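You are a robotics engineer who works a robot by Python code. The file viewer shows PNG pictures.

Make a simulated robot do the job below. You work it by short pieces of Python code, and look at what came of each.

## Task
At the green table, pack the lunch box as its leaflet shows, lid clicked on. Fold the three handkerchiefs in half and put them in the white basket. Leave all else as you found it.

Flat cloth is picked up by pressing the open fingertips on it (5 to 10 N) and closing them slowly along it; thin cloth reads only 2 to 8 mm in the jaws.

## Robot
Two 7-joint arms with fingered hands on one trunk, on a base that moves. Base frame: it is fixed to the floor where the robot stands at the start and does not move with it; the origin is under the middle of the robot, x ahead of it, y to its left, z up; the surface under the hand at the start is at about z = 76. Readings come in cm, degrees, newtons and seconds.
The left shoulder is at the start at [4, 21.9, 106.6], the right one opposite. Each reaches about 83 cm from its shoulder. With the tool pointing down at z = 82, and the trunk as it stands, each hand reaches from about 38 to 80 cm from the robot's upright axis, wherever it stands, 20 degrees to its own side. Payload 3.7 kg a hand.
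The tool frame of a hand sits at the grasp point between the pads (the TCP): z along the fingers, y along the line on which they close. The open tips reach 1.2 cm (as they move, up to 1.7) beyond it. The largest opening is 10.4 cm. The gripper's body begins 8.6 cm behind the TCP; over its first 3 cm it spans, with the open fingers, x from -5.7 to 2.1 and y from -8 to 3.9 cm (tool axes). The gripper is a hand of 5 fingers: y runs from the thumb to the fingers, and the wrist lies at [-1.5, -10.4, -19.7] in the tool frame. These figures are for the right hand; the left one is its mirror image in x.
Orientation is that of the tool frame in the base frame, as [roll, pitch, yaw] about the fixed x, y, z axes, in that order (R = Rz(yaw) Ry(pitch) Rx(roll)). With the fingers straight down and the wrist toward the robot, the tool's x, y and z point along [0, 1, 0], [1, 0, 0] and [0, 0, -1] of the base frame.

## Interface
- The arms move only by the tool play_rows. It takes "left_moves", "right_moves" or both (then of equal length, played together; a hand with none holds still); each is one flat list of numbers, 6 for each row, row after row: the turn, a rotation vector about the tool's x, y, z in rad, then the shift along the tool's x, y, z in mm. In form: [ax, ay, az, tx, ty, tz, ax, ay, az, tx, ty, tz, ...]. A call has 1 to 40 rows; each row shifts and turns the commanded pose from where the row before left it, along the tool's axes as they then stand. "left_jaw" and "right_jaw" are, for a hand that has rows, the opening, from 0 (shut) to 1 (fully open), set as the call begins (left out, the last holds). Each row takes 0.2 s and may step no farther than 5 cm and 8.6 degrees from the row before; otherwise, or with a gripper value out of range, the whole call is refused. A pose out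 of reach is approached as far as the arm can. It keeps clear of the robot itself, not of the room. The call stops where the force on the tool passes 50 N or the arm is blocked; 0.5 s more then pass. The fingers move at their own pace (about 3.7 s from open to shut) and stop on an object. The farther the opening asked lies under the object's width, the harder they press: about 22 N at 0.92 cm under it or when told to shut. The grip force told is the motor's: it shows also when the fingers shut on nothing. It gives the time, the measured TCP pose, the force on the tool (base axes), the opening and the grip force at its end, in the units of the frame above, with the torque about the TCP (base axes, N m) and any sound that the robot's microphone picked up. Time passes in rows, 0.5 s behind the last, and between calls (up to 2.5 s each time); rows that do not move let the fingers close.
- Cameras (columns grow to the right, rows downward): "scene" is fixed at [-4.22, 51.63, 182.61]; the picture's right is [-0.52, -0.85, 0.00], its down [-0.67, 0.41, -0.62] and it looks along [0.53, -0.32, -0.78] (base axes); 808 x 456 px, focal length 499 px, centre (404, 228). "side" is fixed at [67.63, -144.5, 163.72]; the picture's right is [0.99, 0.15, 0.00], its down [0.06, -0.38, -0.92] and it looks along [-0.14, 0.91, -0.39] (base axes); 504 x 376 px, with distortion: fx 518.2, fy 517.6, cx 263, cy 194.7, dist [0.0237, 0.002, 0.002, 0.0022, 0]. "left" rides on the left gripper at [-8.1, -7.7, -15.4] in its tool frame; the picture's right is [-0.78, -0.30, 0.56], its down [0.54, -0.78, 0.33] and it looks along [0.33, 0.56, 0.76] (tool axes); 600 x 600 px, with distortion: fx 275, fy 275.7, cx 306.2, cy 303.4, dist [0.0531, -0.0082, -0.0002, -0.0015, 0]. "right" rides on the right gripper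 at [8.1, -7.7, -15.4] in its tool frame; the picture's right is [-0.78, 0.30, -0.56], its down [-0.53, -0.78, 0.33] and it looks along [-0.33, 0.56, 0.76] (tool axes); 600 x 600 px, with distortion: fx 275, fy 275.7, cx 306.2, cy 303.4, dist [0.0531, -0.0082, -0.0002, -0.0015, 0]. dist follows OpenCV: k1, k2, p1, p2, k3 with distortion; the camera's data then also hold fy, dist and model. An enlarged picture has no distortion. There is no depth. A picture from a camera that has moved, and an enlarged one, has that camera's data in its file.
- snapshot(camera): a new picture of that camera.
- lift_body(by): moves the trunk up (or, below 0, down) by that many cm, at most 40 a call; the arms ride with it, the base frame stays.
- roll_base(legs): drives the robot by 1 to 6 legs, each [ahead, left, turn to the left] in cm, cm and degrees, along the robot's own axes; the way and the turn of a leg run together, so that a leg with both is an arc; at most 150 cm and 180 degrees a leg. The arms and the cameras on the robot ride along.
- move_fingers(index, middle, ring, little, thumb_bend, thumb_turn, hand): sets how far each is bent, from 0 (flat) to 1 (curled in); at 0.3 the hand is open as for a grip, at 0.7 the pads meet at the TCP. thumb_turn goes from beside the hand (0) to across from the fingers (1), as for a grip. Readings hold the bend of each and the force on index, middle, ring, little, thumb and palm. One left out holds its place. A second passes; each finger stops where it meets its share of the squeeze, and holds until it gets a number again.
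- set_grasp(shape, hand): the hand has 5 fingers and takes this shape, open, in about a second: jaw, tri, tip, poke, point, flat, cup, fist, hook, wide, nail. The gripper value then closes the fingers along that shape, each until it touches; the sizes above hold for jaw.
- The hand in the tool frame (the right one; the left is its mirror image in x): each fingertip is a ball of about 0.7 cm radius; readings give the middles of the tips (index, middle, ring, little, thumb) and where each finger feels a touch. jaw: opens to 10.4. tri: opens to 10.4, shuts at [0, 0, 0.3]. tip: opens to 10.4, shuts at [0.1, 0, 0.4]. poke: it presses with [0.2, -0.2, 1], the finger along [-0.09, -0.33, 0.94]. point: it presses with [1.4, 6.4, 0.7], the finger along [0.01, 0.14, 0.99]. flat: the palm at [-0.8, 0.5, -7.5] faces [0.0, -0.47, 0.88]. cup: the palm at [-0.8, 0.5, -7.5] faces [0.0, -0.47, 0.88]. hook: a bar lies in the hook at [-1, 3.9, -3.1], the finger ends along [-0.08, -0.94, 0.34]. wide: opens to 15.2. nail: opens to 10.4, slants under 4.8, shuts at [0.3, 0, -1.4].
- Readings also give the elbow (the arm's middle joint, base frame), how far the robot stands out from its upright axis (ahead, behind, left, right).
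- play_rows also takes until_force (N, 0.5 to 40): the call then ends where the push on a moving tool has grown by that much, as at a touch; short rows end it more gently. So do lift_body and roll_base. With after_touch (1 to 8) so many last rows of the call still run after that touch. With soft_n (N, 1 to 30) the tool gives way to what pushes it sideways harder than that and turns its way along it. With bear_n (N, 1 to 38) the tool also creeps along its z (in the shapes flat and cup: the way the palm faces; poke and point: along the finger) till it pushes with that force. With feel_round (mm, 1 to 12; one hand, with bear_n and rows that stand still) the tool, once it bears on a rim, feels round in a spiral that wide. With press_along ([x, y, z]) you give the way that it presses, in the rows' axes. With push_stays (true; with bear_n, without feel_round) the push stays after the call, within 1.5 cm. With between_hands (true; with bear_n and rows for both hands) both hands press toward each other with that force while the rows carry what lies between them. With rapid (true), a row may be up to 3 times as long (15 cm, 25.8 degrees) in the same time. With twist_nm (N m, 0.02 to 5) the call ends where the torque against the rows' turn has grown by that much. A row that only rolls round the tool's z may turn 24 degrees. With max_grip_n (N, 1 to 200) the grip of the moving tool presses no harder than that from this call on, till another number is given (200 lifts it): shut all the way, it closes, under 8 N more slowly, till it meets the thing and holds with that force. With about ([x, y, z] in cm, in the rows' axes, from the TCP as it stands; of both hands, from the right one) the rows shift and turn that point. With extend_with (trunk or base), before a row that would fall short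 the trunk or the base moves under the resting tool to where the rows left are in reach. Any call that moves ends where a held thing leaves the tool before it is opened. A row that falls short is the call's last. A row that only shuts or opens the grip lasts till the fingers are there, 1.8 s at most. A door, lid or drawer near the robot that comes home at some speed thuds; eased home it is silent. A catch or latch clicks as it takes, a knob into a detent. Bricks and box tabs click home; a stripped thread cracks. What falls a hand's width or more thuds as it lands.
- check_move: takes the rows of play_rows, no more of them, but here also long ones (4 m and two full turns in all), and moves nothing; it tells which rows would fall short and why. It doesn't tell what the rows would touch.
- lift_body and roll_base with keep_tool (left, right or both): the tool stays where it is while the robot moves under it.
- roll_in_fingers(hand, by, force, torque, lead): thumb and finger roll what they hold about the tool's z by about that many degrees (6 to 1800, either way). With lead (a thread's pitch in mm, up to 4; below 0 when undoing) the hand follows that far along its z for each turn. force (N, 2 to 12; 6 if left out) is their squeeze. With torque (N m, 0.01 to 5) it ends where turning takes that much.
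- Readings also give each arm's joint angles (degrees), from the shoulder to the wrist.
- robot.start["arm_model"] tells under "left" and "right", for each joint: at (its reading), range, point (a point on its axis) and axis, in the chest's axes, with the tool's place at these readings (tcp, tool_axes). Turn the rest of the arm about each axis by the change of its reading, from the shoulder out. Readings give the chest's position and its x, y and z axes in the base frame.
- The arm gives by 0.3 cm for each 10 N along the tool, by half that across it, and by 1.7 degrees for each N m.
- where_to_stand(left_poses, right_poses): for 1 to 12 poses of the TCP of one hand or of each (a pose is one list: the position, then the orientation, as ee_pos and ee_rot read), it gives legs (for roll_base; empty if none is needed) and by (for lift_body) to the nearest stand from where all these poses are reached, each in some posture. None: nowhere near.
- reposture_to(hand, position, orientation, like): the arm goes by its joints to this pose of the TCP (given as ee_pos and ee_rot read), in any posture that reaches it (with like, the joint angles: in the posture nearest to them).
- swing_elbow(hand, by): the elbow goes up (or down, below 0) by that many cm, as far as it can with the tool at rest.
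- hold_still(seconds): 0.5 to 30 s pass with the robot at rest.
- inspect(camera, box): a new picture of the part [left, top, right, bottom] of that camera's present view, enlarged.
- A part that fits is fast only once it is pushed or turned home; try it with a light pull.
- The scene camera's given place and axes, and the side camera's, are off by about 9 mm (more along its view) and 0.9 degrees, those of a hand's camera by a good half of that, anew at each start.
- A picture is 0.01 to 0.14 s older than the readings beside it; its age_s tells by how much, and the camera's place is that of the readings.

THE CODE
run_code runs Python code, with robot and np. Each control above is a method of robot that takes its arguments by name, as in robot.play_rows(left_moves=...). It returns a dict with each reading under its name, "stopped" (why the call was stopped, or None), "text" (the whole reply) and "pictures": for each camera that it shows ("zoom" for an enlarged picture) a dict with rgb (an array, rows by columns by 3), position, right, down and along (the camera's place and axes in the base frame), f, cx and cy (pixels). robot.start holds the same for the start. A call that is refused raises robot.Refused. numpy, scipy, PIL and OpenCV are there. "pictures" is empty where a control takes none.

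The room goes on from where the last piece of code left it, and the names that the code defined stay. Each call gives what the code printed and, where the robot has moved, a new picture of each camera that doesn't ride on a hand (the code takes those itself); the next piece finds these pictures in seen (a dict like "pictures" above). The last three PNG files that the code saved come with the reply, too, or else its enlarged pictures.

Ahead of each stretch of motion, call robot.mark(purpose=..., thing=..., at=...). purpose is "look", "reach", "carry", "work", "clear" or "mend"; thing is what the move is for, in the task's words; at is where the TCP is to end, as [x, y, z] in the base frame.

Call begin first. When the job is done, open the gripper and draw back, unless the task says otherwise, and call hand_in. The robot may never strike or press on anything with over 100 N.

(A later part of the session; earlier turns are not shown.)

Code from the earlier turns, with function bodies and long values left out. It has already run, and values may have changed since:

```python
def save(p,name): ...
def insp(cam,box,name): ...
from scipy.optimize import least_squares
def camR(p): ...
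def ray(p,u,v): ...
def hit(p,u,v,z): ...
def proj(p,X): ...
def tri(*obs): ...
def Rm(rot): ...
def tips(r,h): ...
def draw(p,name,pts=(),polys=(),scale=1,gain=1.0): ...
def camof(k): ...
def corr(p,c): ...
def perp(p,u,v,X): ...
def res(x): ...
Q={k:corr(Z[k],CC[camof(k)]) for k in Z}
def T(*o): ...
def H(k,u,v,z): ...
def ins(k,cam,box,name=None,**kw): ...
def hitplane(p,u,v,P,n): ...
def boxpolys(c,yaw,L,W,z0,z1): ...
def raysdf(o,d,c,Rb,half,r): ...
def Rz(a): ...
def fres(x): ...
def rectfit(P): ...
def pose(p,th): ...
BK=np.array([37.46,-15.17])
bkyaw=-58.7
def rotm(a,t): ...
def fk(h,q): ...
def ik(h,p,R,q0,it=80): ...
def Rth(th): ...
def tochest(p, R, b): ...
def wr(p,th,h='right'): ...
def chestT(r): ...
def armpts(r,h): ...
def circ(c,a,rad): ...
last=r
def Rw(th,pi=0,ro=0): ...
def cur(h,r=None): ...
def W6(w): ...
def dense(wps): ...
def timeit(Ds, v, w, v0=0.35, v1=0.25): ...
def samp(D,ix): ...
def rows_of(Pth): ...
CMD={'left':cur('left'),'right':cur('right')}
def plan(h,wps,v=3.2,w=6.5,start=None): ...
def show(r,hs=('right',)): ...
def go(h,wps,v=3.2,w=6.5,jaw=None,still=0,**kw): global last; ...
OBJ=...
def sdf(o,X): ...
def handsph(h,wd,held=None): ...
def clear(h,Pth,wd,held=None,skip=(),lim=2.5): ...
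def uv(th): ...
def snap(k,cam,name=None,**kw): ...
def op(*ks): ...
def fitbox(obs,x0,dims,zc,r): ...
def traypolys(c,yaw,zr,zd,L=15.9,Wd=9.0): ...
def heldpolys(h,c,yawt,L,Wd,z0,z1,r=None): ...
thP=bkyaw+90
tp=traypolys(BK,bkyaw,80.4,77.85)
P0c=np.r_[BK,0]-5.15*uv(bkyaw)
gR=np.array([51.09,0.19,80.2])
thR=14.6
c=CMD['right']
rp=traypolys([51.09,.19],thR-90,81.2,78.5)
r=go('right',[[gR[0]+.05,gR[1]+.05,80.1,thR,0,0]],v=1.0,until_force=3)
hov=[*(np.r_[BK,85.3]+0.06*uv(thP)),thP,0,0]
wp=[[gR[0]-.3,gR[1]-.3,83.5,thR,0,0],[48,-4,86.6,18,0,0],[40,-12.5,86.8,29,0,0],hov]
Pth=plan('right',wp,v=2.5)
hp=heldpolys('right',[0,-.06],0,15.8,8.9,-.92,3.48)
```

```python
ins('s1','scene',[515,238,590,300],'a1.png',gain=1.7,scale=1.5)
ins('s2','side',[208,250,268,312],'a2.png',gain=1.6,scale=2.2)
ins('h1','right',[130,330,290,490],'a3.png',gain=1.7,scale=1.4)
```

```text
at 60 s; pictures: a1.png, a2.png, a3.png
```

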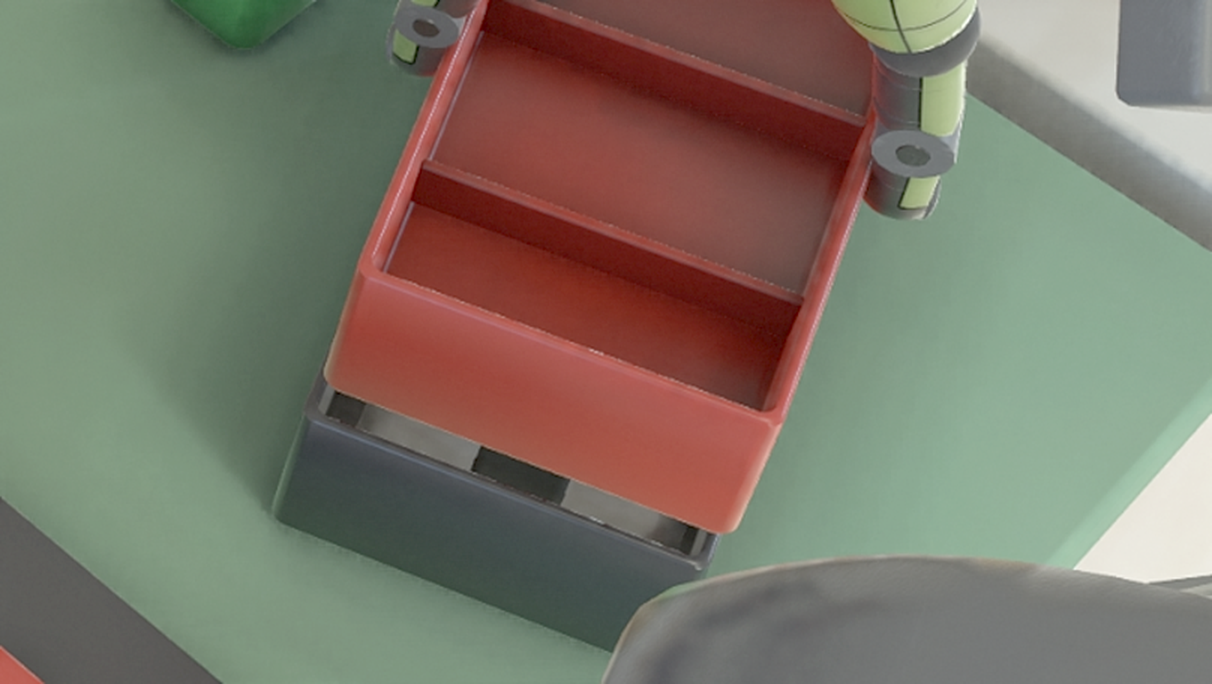

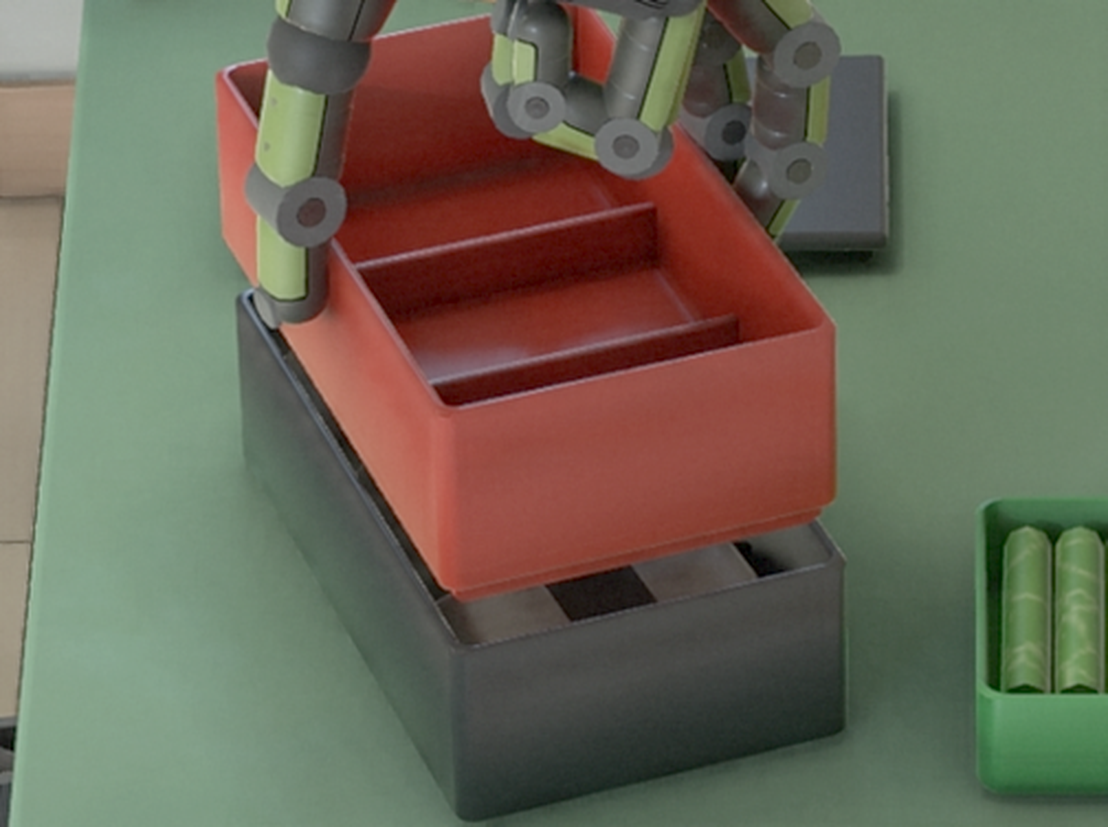

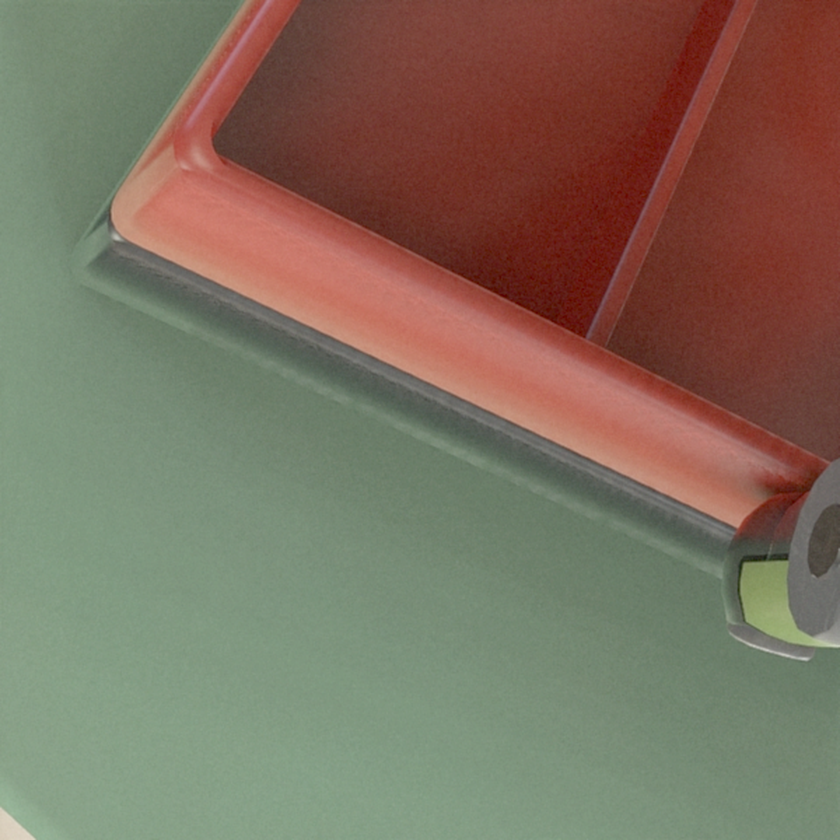

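```python
def rayprism(o,d,c,Rb,half,r,re=0.06):
    t0=(c-o)@d; ts=t0+np.linspace(-12,12,481)
    def f(ts):
        X=(o+ts[:,None]*d-c)@Rb; q=np.abs(X[:,:2])-(half[:2]-r)
        a=np.linalg.norm(np.maximum(q,0),axis=1)+np.minimum(q.max(1),0)-r+re; b=np.abs(X[:,2])-half[2]+re
        w=np.c_[a,b]; return np.linalg.norm(np.maximum(w,0),axis=1)+np.minimum(w.max(1),0)-re
    s=f(ts); i=s.argmin(); return f(ts[i]+np.linspace(-.05,.05,21)).min()
def sc_(pts,s): return [((u+.5)/s-.5,(v+.5)/s-.5) for u,v in pts]
oR={'s1':sc_([(395,177),(440,68),(342,318),(400,414),(550,470),(700,527),(760,480),(803,365),(850,240)],1.5),
    's2':sc_([(218,150),(835,420),(330,415),(410,542),(790,262),(815,297),(400,37),(470,17)],2.2),
    'h1':sc_([(200,279),(450,393),(700,512),(140,158)],1.4)}
oK={'s1':sc_([(288,460),(350,552),(580,641),(713,555),(313,390)],1.5),
    's2':sc_([(239,380),(845,650),(330,600),(430,772),(600,790),(780,747),(833,540)],2.2),
    'h1':sc_([(160,319),(400,425),(650,536),(88,235)],1.4)}
def pres(obs,x,y,yaw,zc,L,Wd,Hh,r=.5):
    return [rayprism(*ray(Q[k],u,v),np.array([x,y,zc]),Rz(yaw),np.array([L,Wd,Hh])/2,r) for k,uvs in obs.items() for u,v in uvs]
def f(x,use):
    a={k:oR[k] for k in use}; b={k:oK[k] for k in use}
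    return np.array(pres(a,*x[0:4],x[8],x[9],4.4)+pres(b,*x[4:8],x[8],x[9],4.4)+[(x[7]-78.2)*.3])
for use in(['s1','s2'],['s1','s2','h1']):
    s=least_squares(f,[37.4,-15.1,-58.8,84.1,37.4,-15.1,-58.8,78.2,15.8,8.9],args=(use,),diff_step=3e-4,loss='soft_l1',f_scale=.05)
    d=s.x[:4]-s.x[4:8]; print(s.x,'\n diff',d,'along len',d[:2]@uv(bkyaw)[:2],'across',d[:2]@uv(thP)[:2],'\n',s.fun)
```

```text
[ 37.3  -15.31 -58.52  84.04  37.46 -15.25 -58.52  78.31  15.69   9.  ] 
 diff [-0.17 -0.06  0.    5.73] along len -0.032937165509097616 across -0.17475255081015514 
 [ 0.02  0.03  0.02  0.02 -0.01 -0.03  0.02 -0.05 -0.    0.11  0.    0.03 -0.01 -0.   -0.02 -0.08  0.05  0.01  0.01 -0.02 -0.04 -0.02  0.07 -0.01
 -0.04 -0.03  0.    0.   -0.07  0.03]
[ 37.31 -15.32 -58.69  84.07  37.47 -15.23 -58.63  78.35  15.81   8.94] 
 diff [-0.15 -0.09 -0.06  5.72] along len -0.002929739750487579 across -0.17706058654574022 
 [ 0.01  0.04  0.01  0.01 -0.03 -0.05  0.08  0.    0.04  0.16  0.    0.08  0.02  0.01 -0.01 -0.12  0.   -0.23 -0.26 -0.25  0.18  0.   -0.03 -0.06
  0.01 -0.03  0.1  -0.    0.02  0.02  0.    0.   -0.07 -0.28 -0.31 -0.35  0.02  0.05]
at 60 s; pictures: none, as the robot has not moved
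```

```python
p=CMD['right'][:3]+0.17*uv(thP)
r=go('right',[[p[0],p[1],85.0,thP,0,0],[p[0],p[1],83.5,thP,0,0]],v=0.3,until_force=6)
ins('s1','scene',[515,238,590,300],'a1.png',gain=1.7)
ins('s2','side',[208,250,268,312],'a2.png',gain=1.6,scale=1.6)
```

```text
t 62.1 stopped stopped in row 8 (right hand): the force on the tool changed by as much as was asked; the commanded pose now lies on the row's line, as far along as the tool got
right [ 37.67 -14.98  84.02  31.1   -0.    -0.2 ] F [-0.2, -0.7, 1.1] M [0.06, -0.03, 0.0] w 8.71 g 9.0 ff [4.5, 4.0, 0.0, 0.0, 8.8, 0.1] 
  q [75.6, 131.8, -90.9, 127.0, 105.7, -39.9, -24.8] el [1.6, -26.8, 111.4] chest [-0.11, 22.29, 106.51] 
  tips [[0.75, 4.95, 0.36], [-0.93, 4.97, 0.39], [-2.44, -0.45, -6.49], [-3.63, -0.58, -6.98], [0.0, -5.08, 0.23]]
["right joints allow a turn about the tool's z of: [10.0, -150.0]", "stopped in row 8 (right hand): the force on the tool changed by as much as was asked; the commanded pose now lies on the row's line, as far along as the tool got"]
at 62 s; pictures: scene, side, a1.png, a2.png
```

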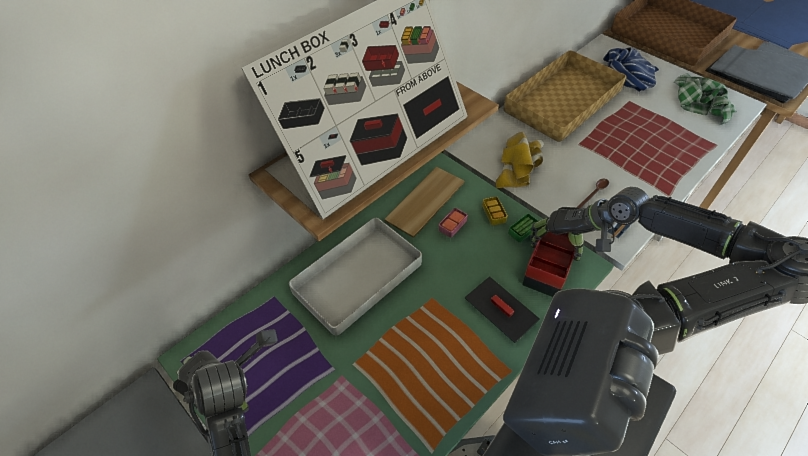

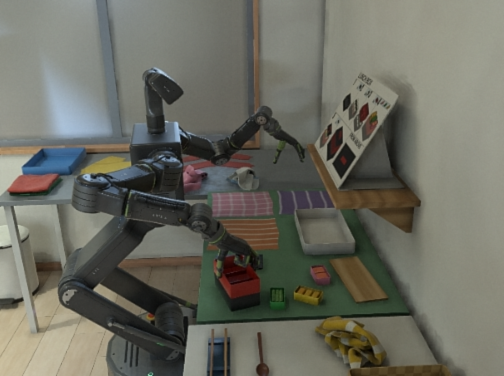

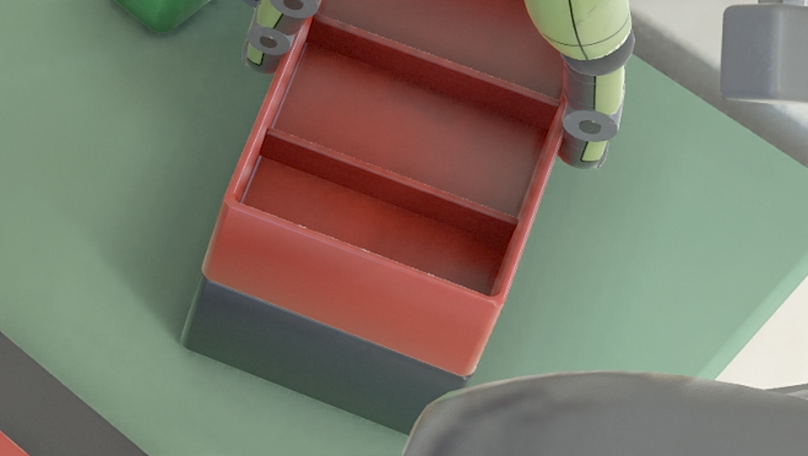

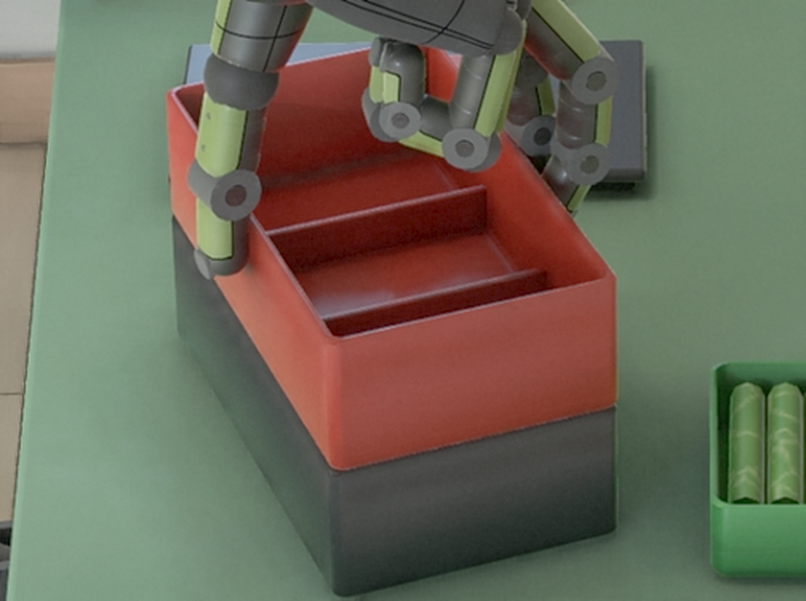

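```python
c=CMD['right']
robot.mark(purpose='clear',thing='red tray',at=[float(c[0]),float(c[1]),88.0])
go('right',[],jaw=1.0,still=2)
for k in('A','B','C','red'): OBJ.pop(k)
OBJ['black']=(BK,-58.7,15.8,9,76,84.9)
OBJ['pink']=([61.53,-2.65],108.9,7.8,4.25,76,78.7);OBJ['green']=([50.06,-17.39],98.6,7.8,4.25,76,78.7);OBJ['yellow']=([58.87,-14.52],-18.3,7.8,4.25,76,78.7)
gP=np.array([61.53,-2.65,78.3]); thK=108.9
preP=[gP[0]-.9,gP[1]-.4,81.0,thK,0,-4]
wp=[[c[0]+.1,c[1],87.2,thP,0,0],[45,-11,89,58,0,0],[54,-5.5,84.5,95,0,-5],preP]
Pth=plan('right',wp); clear('right',Pth,10.2)
P2=plan('right',[[gP[0]-.15,gP[1]-.05,80,thK,0,-1],[*gP,thK,0,0]],v=1,w=3,start=W6(preP)); clear('right',P2,10.2)
print(robot.check_move(right_moves=rows_of(Pth)+rows_of(P2))['text'])
print(np.array(preP[:3])+Rw(*preP[3:])@[-1.5,-10.4,-19.7], gP+Rw(thK)@[-1.5,-10.4,-19.7])
```

```text
t 63.6 stopped None
right [ 37.62 -14.99  83.99  31.1   -0.1   -0.2 ] F [0.4, -0.1, 0.0] M [0.02, 0.04, 0.02] w 10.11 g 0.0 ff [0.0, 0.1, 0.1, 0.0, 0.1, 0.0] 
  q [75.5, 131.9, -90.9, 127.1, 105.6, -40.0, -24.8] el [1.61, -26.8, 111.49] chest [-0.09, 22.29, 106.51] 
  tips [[0.73, 5.68, 0.38], [-0.87, 5.87, 0.39], [-2.51, -0.76, -5.66], [-3.6, -0.81, -6.26], [-0.04, -5.92, 0.17]]
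["right joints allow a turn about the tool's z of: [10.0, -150.0]"]
16 rows {'black': (0.23, 'sph0', 'row1.2'), 'shelf': (0.61, 'sph11', 'row15.8'), 'pink': (1.63, 'sph1', 'row16.8')}
5 rows {'pink': (1.15, 'sph1', 'row5.8'), 'shelf': (0.77, 'sph11', 'row0.0'), 'table': (0.85, 'sph0', 'row5.8')}
every row is in reach
right fingertips at the last pose, as now bent (base frame): [[58.8, 2.5, 78.0], [60.4, 3.3, 77.9], [64.0, -2.5, 83.8], [65.1, -2.2, 84.4], [63.4, -8.2, 78.0]]
[ 64.11 -12.85 100.76] [ 66.32 -12.    98.  ]
at 64 s; pictures: scene, side
```

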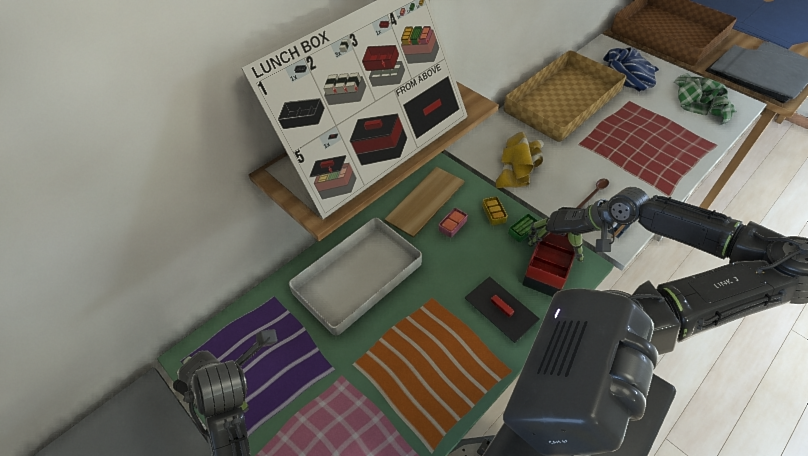

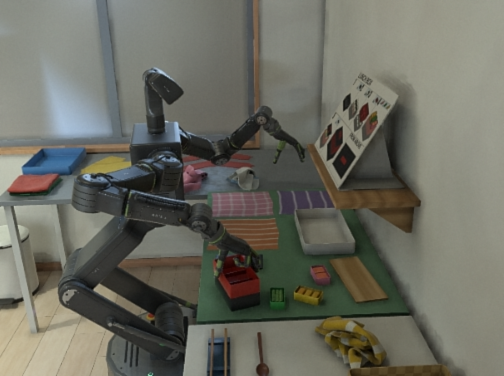

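```python
preP=[gP[0]-1.3,gP[1]-.45,81.0,thK,0,-13]
wp=[[c[0],c[1],86.0,thP,0,0],[c[0]+1.5,c[1]+.8,88.2,thP+4,0,0],[45,-11,89,58,0,-2],[54,-5.5,84.5,95,0,-11],preP]
Pth=plan('right',wp); clear('right',Pth,10.2)
w2=[[gP[0]-.3,gP[1]-.1,79.6,thK,0,-5],[*gP,thK,0,0]]
P2=plan('right',w2,v=1,w=3,start=W6(preP)); clear('right',P2,10.2)
print(robot.check_move(right_moves=rows_of(Pth)+rows_of(P2))['text'])
robot.mark(purpose='reach',thing='pink cup',at=list(map(float,gP)))
go('right',wp,jaw=0.97)
ins('h1','right',[170,220,430,480],'a1.png',polys=op('pink'),pts=tips(last,'right'),gain=1.3,scale=1.4)
ins('s1','scene',[500,190,610,300],'a2.png',polys=traypolys(BK,bkyaw,84.9,82.25),gain=1.5)
```

```text
16 rows {'black': (0.16, 'sph0', 'row1.2'), 'pink': (1.63, 'sph1', 'row16.8'), 'shelf': (2.28, 'sph11', 'row16.8')}
7 rows {'pink': (1.15, 'sph0', 'row7.5'), 'shelf': (1.77, 'sph11', 'row2.5'), 'table': (0.85, 'sph0', 'row7.8')}
every row is in reach
right fingertips at the last pose, as now bent (base frame): [[58.8, 2.5, 78.0], [60.4, 3.3, 77.9], [64.0, -2.5, 83.9], [65.1, -2.2, 84.5], [63.4, -8.2, 78.0]]
t 67.9 stopped None
right [ 60.16  -3.07  80.95 109.09   0.39 -13.  ] F [-0.2, 0.0, -0.1] M [0.0, -0.03, -0.02] w 9.55 g 0.1 ff [0.0, 0.1, 0.1, 0.0, 0.1, 0.0] 
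  q [76.4, 71.0, -82.5, 68.1, 127.1, -75.9, -104.1] el [32.19, -20.5, 104.09] chest [0.09, 22.34, 106.66] 
  tips [[0.91, 5.73, 0.36], [-0.88, 5.62, 0.38], [-2.47, -0.75, -5.5], [-3.6, -0.81, -6.26], [0.02, -5.75, 0.19]]
["right joints allow a turn about the tool's z of: [60.0, -90.0]"]
at 68 s; pictures: scene, side, a1.png, a2.png
```

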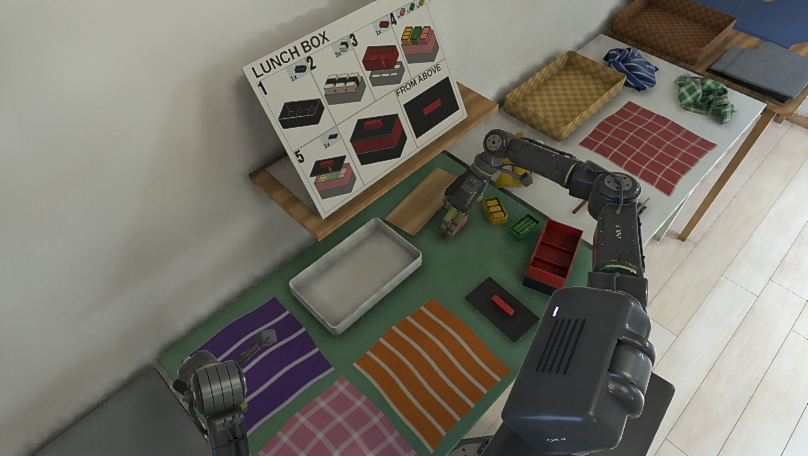

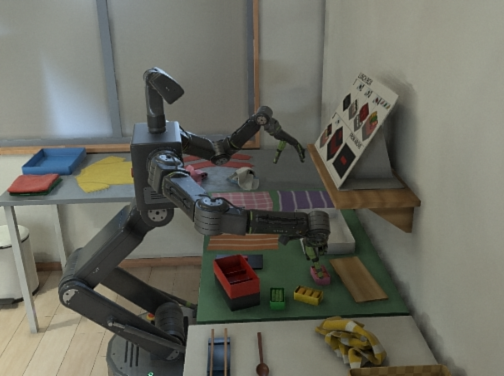

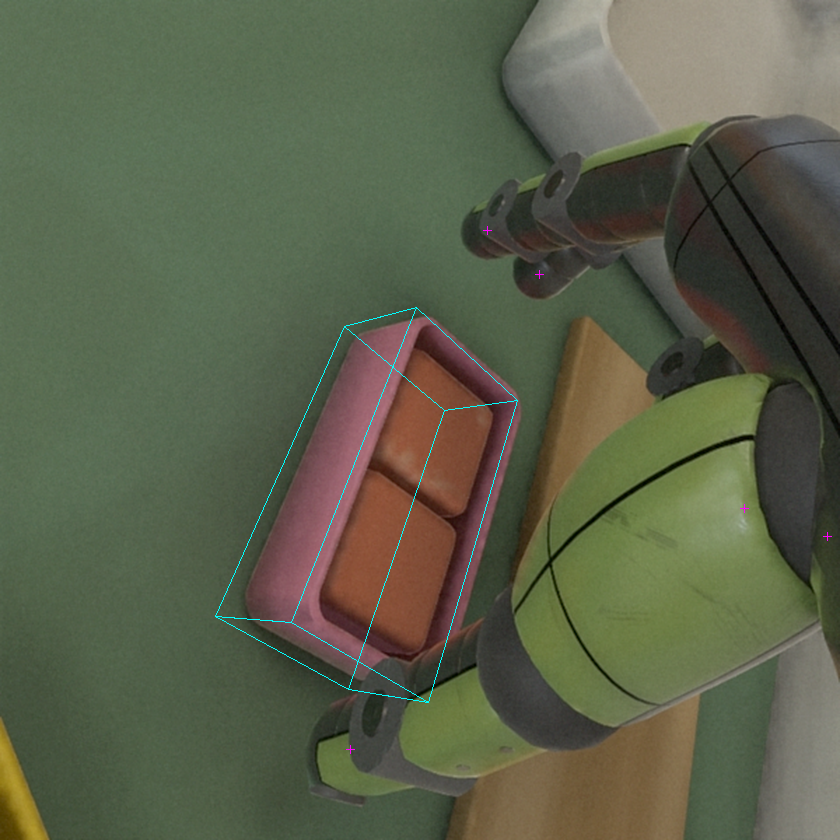

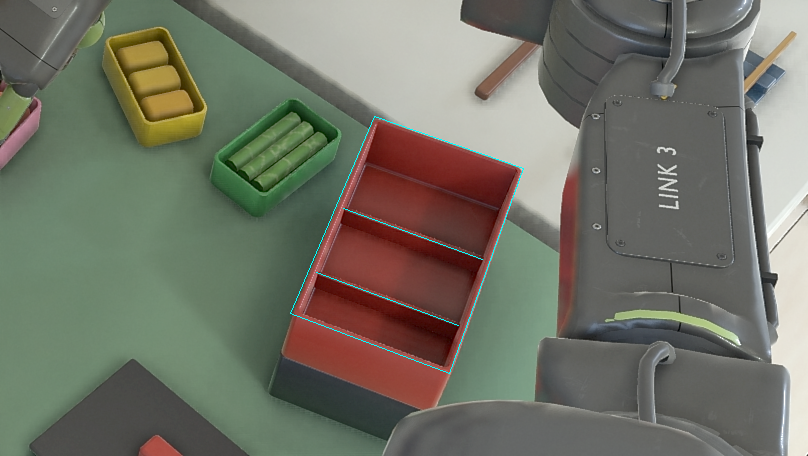

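```python
def fitcup(obs,x0,zc=77.35,dims=(7.7,4.2,2.7),r=.6,freez=False):
    def f(x): return np.array(pres(obs,x[0],x[1],x[2],zc,*dims,r=r))
    s=least_squares(f,x0,diff_step=3e-4,loss='soft_l1',f_scale=.05); print(s.x,s.fun); return s.x
k1=fitcup({'h1':sc_([(390,325),(465,346),(505,382),(506,468),(470,605),(335,666),(280,635),(270,528),(325,397)],1.4)},[61.6,-2.6,109])
```

```text
[ 61.75  -2.31 110.05] [ 0.07 -0.01 -0.02  0.05  0.08  0.02 -0.01  0.02  0.01]
at 68 s; pictures: none, as the robot has not moved
```

```python
gP=np.array([61.75,-2.33,78.25]); thK=109.5
go('right',[[gP[0]-.3,gP[1]-.1,79.6,thK,0,-5],[*gP,thK,0,0]],v=1,w=3)
go('right',[],jaw=0.62,still=6,max_grip_n=4)
def yoff():
    ft=np.array(last['right_fingertips']); return ((ft[0,1]+ft[1,1])/2+ft[4,1])/2
yo=yoff(); hp=heldpolys('right',[0,yo],90,7.7,4.2,-.4,2.3)
ins('h1','right',[190,230,430,470],'a1.png',polys=hp,pts=tips(last,'right'),gain=1.3,scale=1.4)
BK2=np.array([37.5,-15.2]); P2c=np.r_[BK2,0]+5.17*uv(bkyaw); P0c=np.r_[BK2,0]-5.17*uv(bkyaw)
hov=[*(P2c+[0,0,88.0]-yo*uv(thP)),thP,0,0]
wp=[[gP[0]-.3,gP[1]-.1,79.7,thK,0,-3],[58.3,-4,83,104,0,-8],[52,-10,88,75,0,-4],[45,-16.5,89.5,45,0,0],hov]
Pth=plan('right',wp,v=2.8,w=6); clear('right',Pth,7.7,held=(2.1,3.85,-.4,2.3),skip=('pink',))
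print(robot.check_move(right_moves=rows_of(Pth))['text'])
```

```text
t 69.8 stopped None
right [ 61.73  -2.34  78.19 109.5    0.3    0.1 ] F [0.0, -0.2, 0.2] M [0.0, -0.01, -0.01] w 9.55 g 0.1 ff [0.0, 0.1, 0.1, 0.0, 0.0, 0.0] 
  q [77.2, 55.7, -84.6, 44.4, 125.1, -89.6, -104.1] el [37.51, -13.98, 102.61] chest [0.13, 22.37, 106.66] 
  tips [[0.91, 5.73, 0.36], [-0.88, 5.62, 0.38], [-2.47, -0.75, -5.5], [-3.6, -0.81, -6.26], [0.02, -5.75, 0.19]]
["right joints allow a turn about the tool's z of: [270.0, -30.0]"]
t 71.5 stopped None
right [ 61.74  -2.33  78.18 109.5    0.3    0.  ] F [0.1, -0.2, 0.1] M [0.01, 0.01, 0.0] w 7.5 g 3.7 ff [1.5, 1.6, 0.1, 0.0, 3.1, 0.0] 
  q [77.2, 55.7, -84.6, 44.5, 125.1, -89.6, -104.1] el [37.51, -13.98, 102.61] chest [0.13, 22.37, 106.66] 
  tips [[0.86, 4.62, 0.43], [-0.84, 4.67, 0.41], [-2.56, -0.62, -6.23], [-3.64, -0.63, -6.82], [-0.04, -4.46, 0.24]]
["right joints allow a turn about the tool's z of: [270.0, -30.0]"]
17 rows {'table': (-0.05, 'sph13', 'row0.0'), 'shelf': (0.69, 'sph11', 'row2.2'), 'black': (0.8, 'sph13', 'row17.8')}
every row is in reach
right fingertips at the last pose, as now bent (base frame): [[43.5, -16.6, 87.5], [44.5, -18.1, 87.5], [40.9, -22.2, 94.1], [41.5, -23.1, 94.7], [36.3, -22.0, 87.6]]
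at 72 s; pictures: scene, side, a1.png
```

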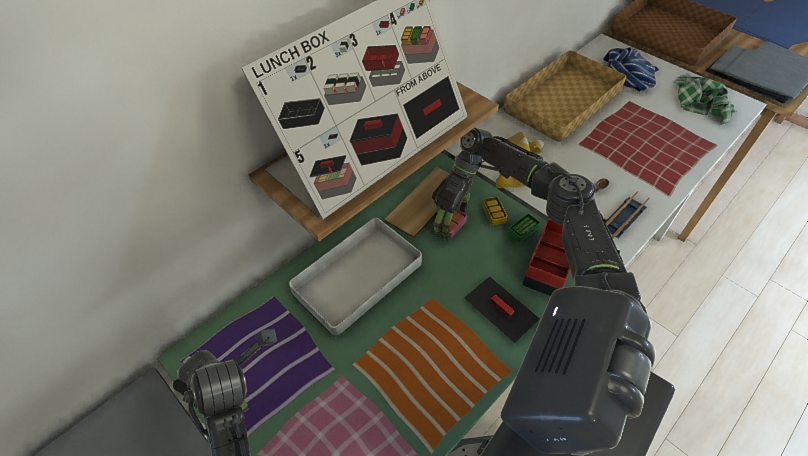

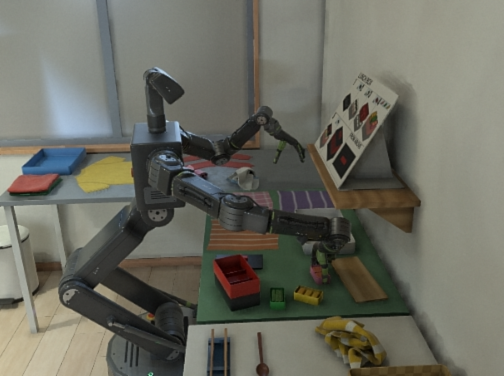

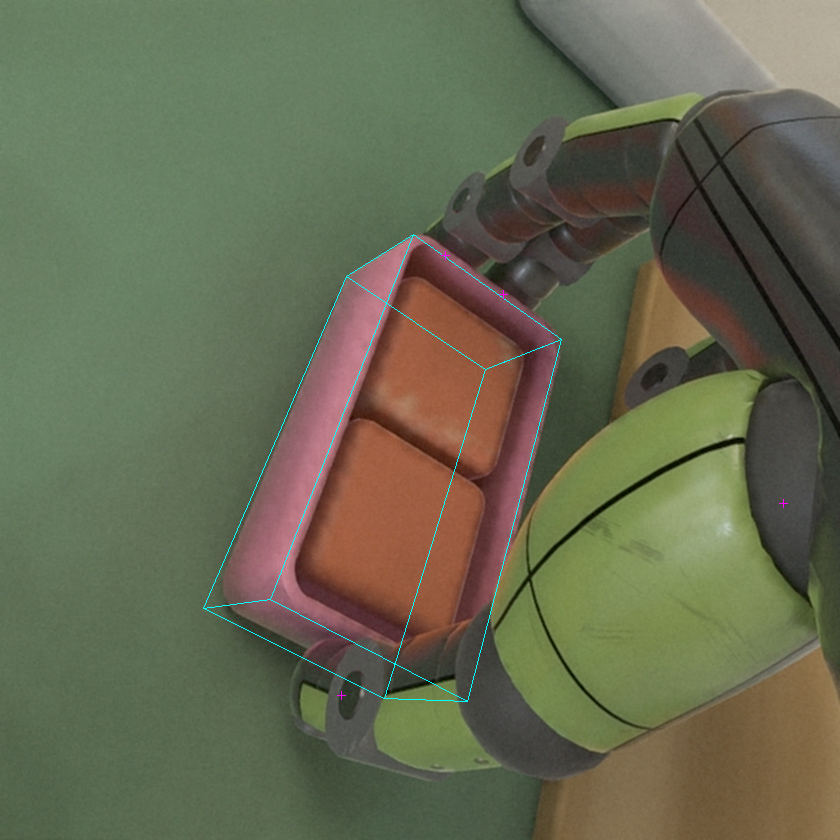

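```python
wp=[[gP[0]-.7,gP[1]-.2,79.3,thK,0,-3],[57.3,-3.8,81.5,104,0,-8],[51.5,-9,87.5,77,0,-4],[45,-16.3,89.5,45,0,0],hov]
Pth=plan('right',wp,v=2.8,w=6); clear('right',Pth,7.7,held=(2.1,3.85,-.4,2.3),skip=('pink',))
robot.mark(purpose='carry',thing='pink cup into the red tray',at=[float(hov[0]),float(hov[1]),86.1])
go('right',wp,v=2.8,w=6)
hp=heldpolys('right',[0,yo],90,7.8,4.2,-.4,2.3); tp=traypolys(BK2,bkyaw,84.9,82.25)
ins('h1','right',[120,190,420,490],'a1.png',polys=tp+hp,gain=1.5,scale=1.4)
ins('s1','scene',[520,195,610,280],'a2.png',polys=tp+hp,gain=1.5)
ins('s2','side',[205,245,285,310],'a3.png',polys=tp+hp,gain=1.5,scale=1.6)
```

```text
17 rows {'table': (-0.05, 'sph13', 'row0.0'), 'shelf': (1.94, 'sph11', 'row1.8'), 'black': (0.8, 'sph13', 'row17.8')}
t 75.5 stopped None
right [ 40.07 -19.74  87.89  31.7    0.2    0.5 ] F [0.1, 0.1, -0.5] M [-0.02, 0.01, 0.0] w 7.35 g 4.1 ff [1.8, 1.4, 0.0, 0.0, 3.2, 0.0] 
  q [80.5, 129.2, -84.6, 114.7, 114.4, -53.3, -33.4] el [2.69, -27.4, 109.81] chest [-0.07, 22.27, 106.47] 
  tips [[0.84, 4.46, 0.41], [-0.84, 4.67, 0.41], [-2.56, -0.62, -6.23], [-3.64, -0.63, -6.82], [-0.04, -4.46, 0.24]]
["right joints allow a turn about the tool's z of: [170.0, -110.0]"]
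at 75 s; pictures: scene, side, a1.png, a2.png, a3.png
```

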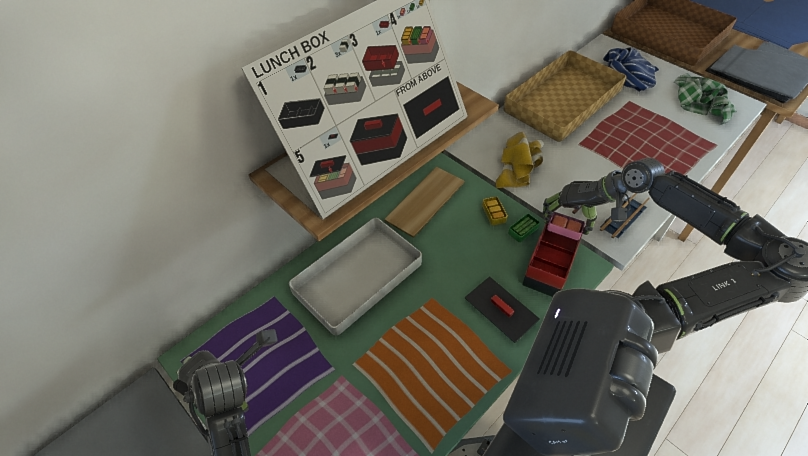

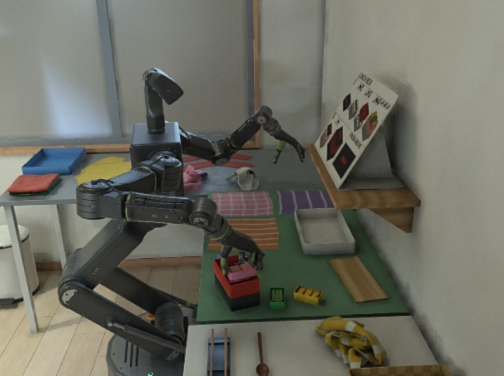

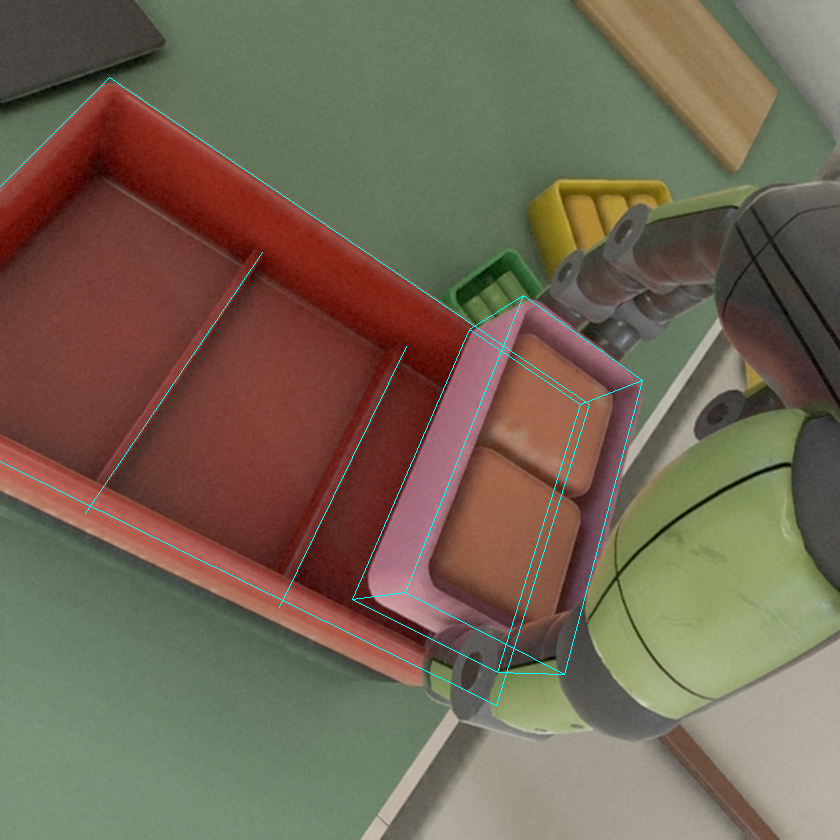

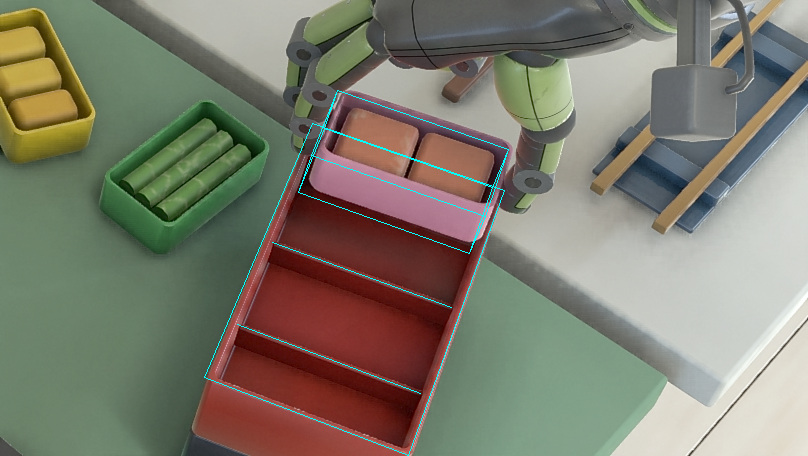

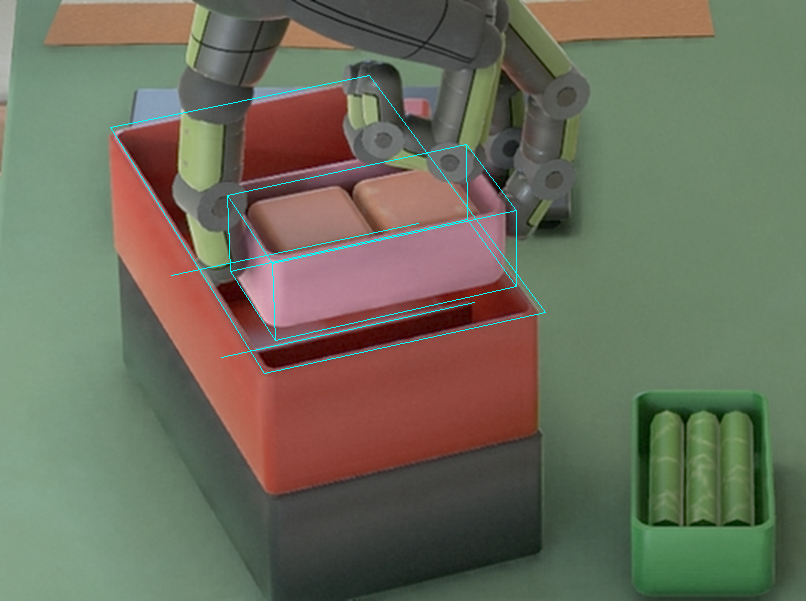

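```python
p=CMD['right'][:3]+0.19*uv(thP)+0.06*uv(thP+90)
r=go('right',[[p[0],p[1],87.5,thP-.3,0,0],[p[0],p[1],86.0,thP-.3,0,0]],v=0.5,until_force=1.8)
ins('h1','right',[150,220,420,490],'a1.png',gain=1.5)
ins('s1','scene',[520,195,610,280],'a2.png',gain=1.5)
ins('s2','side',[205,245,285,310],'a3.png',gain=1.5,scale=1.4)
```

```text
t 77.3 stopped stopped in row 6 (right hand): the force on the tool changed by as much as was asked; the commanded pose now lies on the row's line, as far along as the tool got
right [ 40.2  -19.64  86.14  31.2    0.2    0.5 ] F [0.2, -0.2, -0.4] M [0.01, 0.02, 0.01] w 7.69 g 4.3 ff [1.6, 1.5, 0.0, 0.0, 3.1, 0.1] 
  q [80.5, 128.7, -88.0, 114.9, 113.2, -50.1, -33.5] el [3.0, -27.4, 109.59] chest [-0.07, 22.26, 106.47] 
  tips [[0.84, 4.46, 0.41], [-0.84, 4.67, 0.41], [-2.56, -0.62, -6.23], [-3.64, -0.63, -6.82], [-0.03, -4.39, 0.27]]
["right joints allow a turn about the tool's z of: [170.0, -120.0]", "stopped in row 6 (right hand): the force on the tool changed by as much as was asked; the commanded pose now lies on the row's line, as far along as the tool got"]
at 77 s; pictures: scene, side, a1.png, a2.png, a3.png
```

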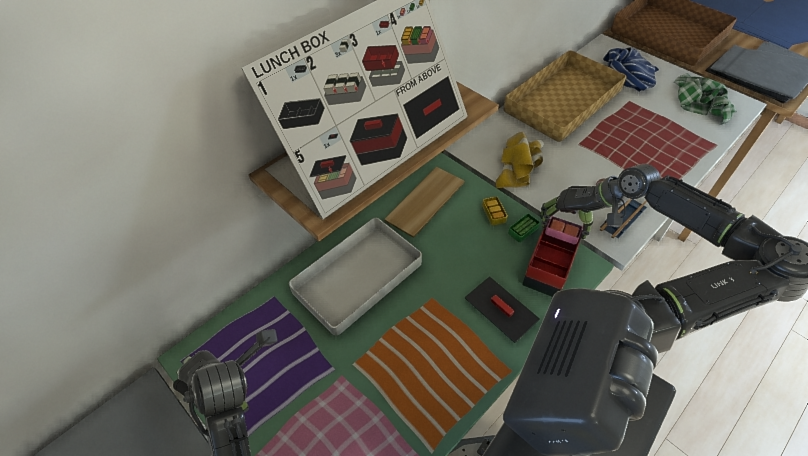

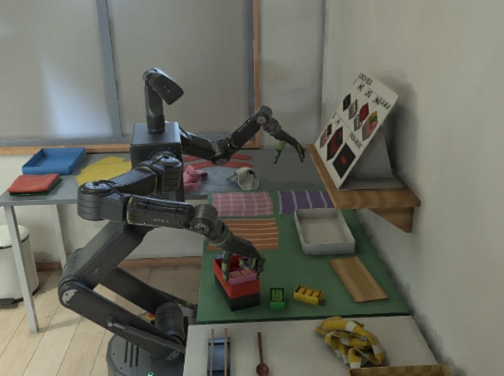

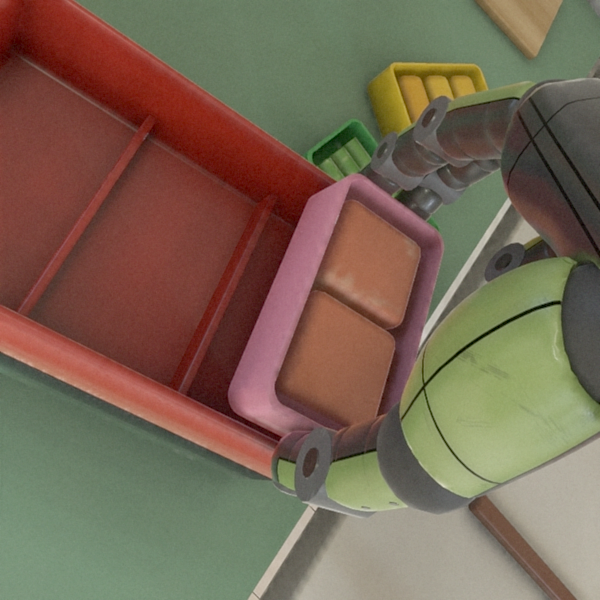

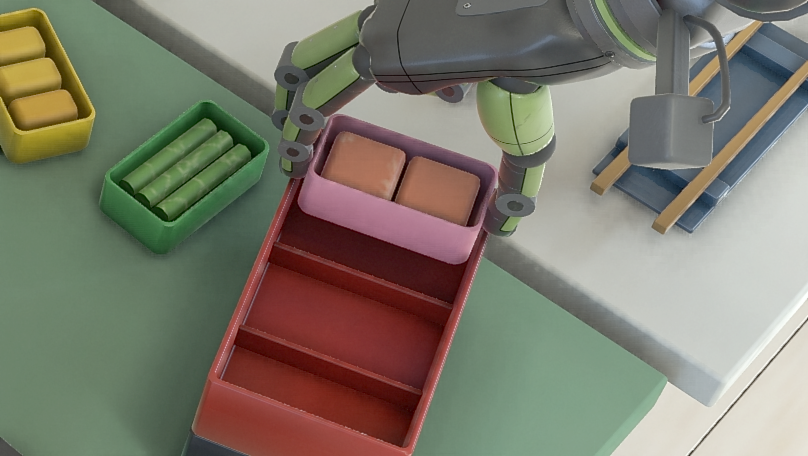

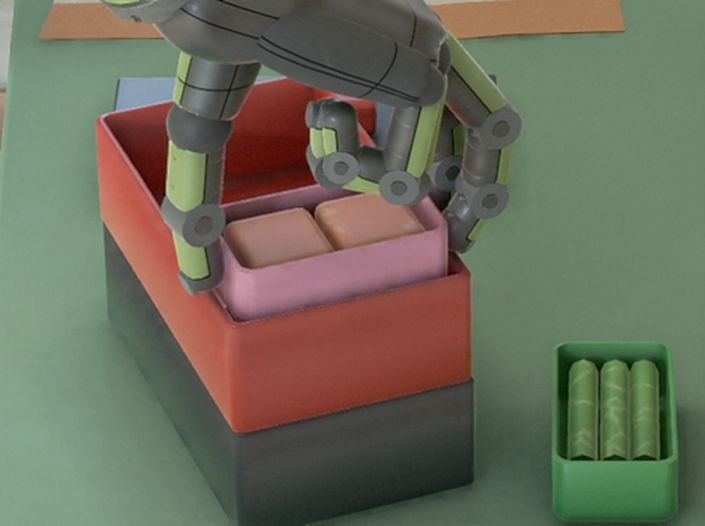

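```python
c=CMD['right']
robot.mark(purpose='clear',thing='pink cup',at=[float(c[0]),float(c[1]),88.0])
go('right',[],jaw=0.9,still=3)
ins('h2','right',[150,220,420,490],'a1.png',gain=1.5)
OBJ.pop('pink')
gG=np.array([50.15,-17.25,78.25]); thG=98.8
wp=[[c[0]+.3,c[1]+.1,87.8,thP+1,0,0],[46,-18.2,88.2,65,0,0],[49.8,-17.4,85.5,94,0,0],[gG[0],gG[1],81.5,thG,0,0]]
Pth=plan('right',wp); clear('right',Pth,9.8)
P2=plan('right',[[*gG,thG,0,0]],v=1,w=3,start=W6(wp[-1])); clear('right',P2,9.8)
print(robot.check_move(right_moves=rows_of(Pth)+rows_of(P2))['text'])
```

```text
t 79.5 stopped None
right [ 40.21 -19.59  86.07  31.2    0.2    0.5 ] F [0.0, 0.0, 0.0] M [-0.01, -0.01, 0.0] w 9.49 g 0.1 ff [0.1, 0.1, 0.0, 0.0, 0.0, 0.1] 
  q [80.5, 128.6, -88.1, 115.0, 113.1, -49.9, -33.5] el [3.0, -27.4, 109.59] chest [-0.08, 22.27, 106.47] 
  tips [[0.83, 5.42, 0.35], [-0.88, 5.2, 0.38], [-2.48, -0.62, -5.51], [-3.66, -0.81, -6.23], [0.0, -5.52, 0.38]]
["right joints allow a turn about the tool's z of: [170.0, -120.0]"]
14 rows {'black': (0.45, 'sph0', 'row0.0'), 'green': (1.87, 'sph0', 'row14.8')}
5 rows {'green': (0.82, 'sph0', 'row3.2'), 'table': (0.8, 'sph0', 'row5.8'), 'yellow': (2.46, 'sph8', 'row5.8')}
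every row is in reach
right fingertips at the last pose, as now bent (base frame): [[48.6, -12.0, 77.7], [50.3, -11.9, 77.8], [52.8, -17.5, 83.7], [53.9, -17.4, 84.4], [51.0, -22.7, 77.9]]
at 79 s; pictures: scene, side, a1.png
```

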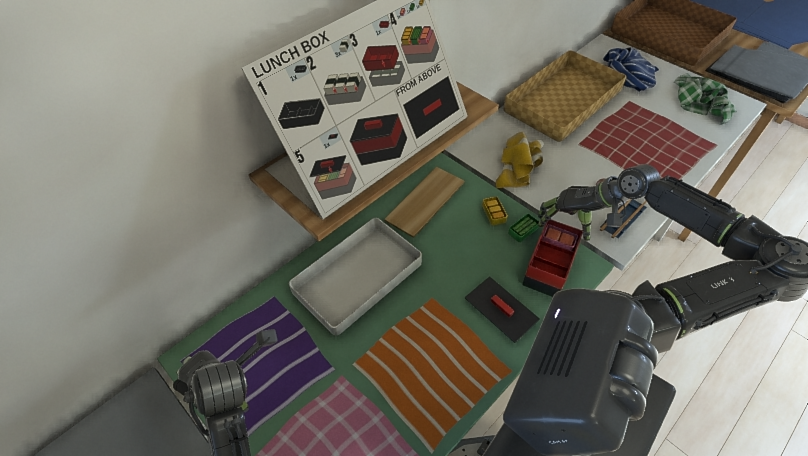

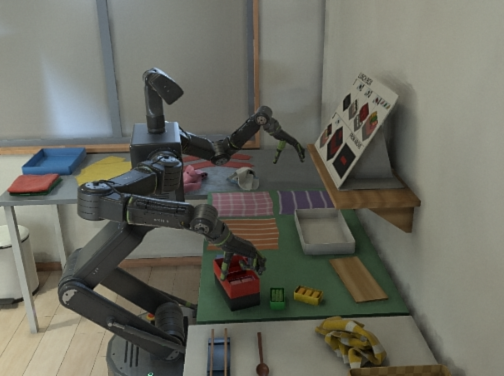

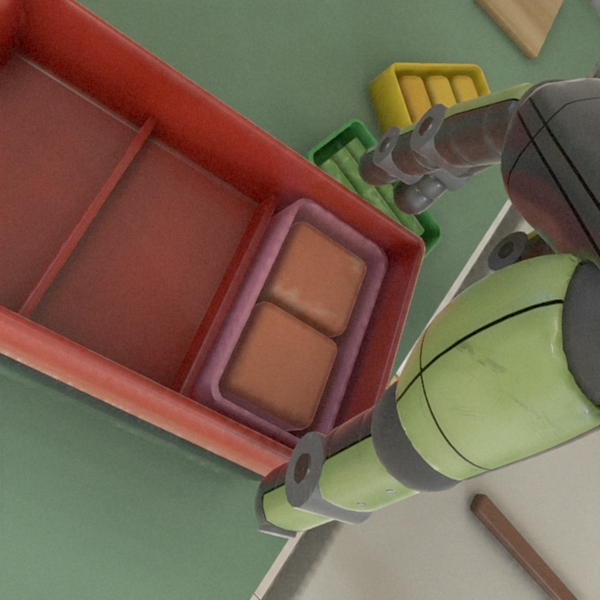

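```python
robot.mark(purpose='reach',thing='green cup',at=list(map(float,gG)))
go('right',wp,jaw=0.97)
ins('h1','right',[170,220,430,480],'a1.png',polys=op('green'),pts=tips(last,'right'),gain=1.3,scale=1.4)
```

```text
t 83.4 stopped None
right [ 50.22 -17.25  81.51  98.7   -0.2    0.  ] F [0.1, -0.3, -0.2] M [0.04, 0.02, 0.0] w 9.7 g 0.0 ff [0.0, 0.1, 0.0, 0.1, 0.0, 0.1] 
  q [77.8, 89.0, -87.6, 70.8, 129.5, -86.9, -101.5] el [24.2, -25.79, 106.1] chest [0.02, 22.27, 106.48] 
  tips [[0.83, 5.42, 0.35], [-0.84, 5.64, 0.36], [-2.48, -0.62, -5.51], [-3.66, -0.81, -6.23], [-0.03, -5.75, 0.21]]
["right joints allow a turn about the tool's z of: [240.0, -90.0]"]
at 83 s; pictures: scene, side, a1.png
```

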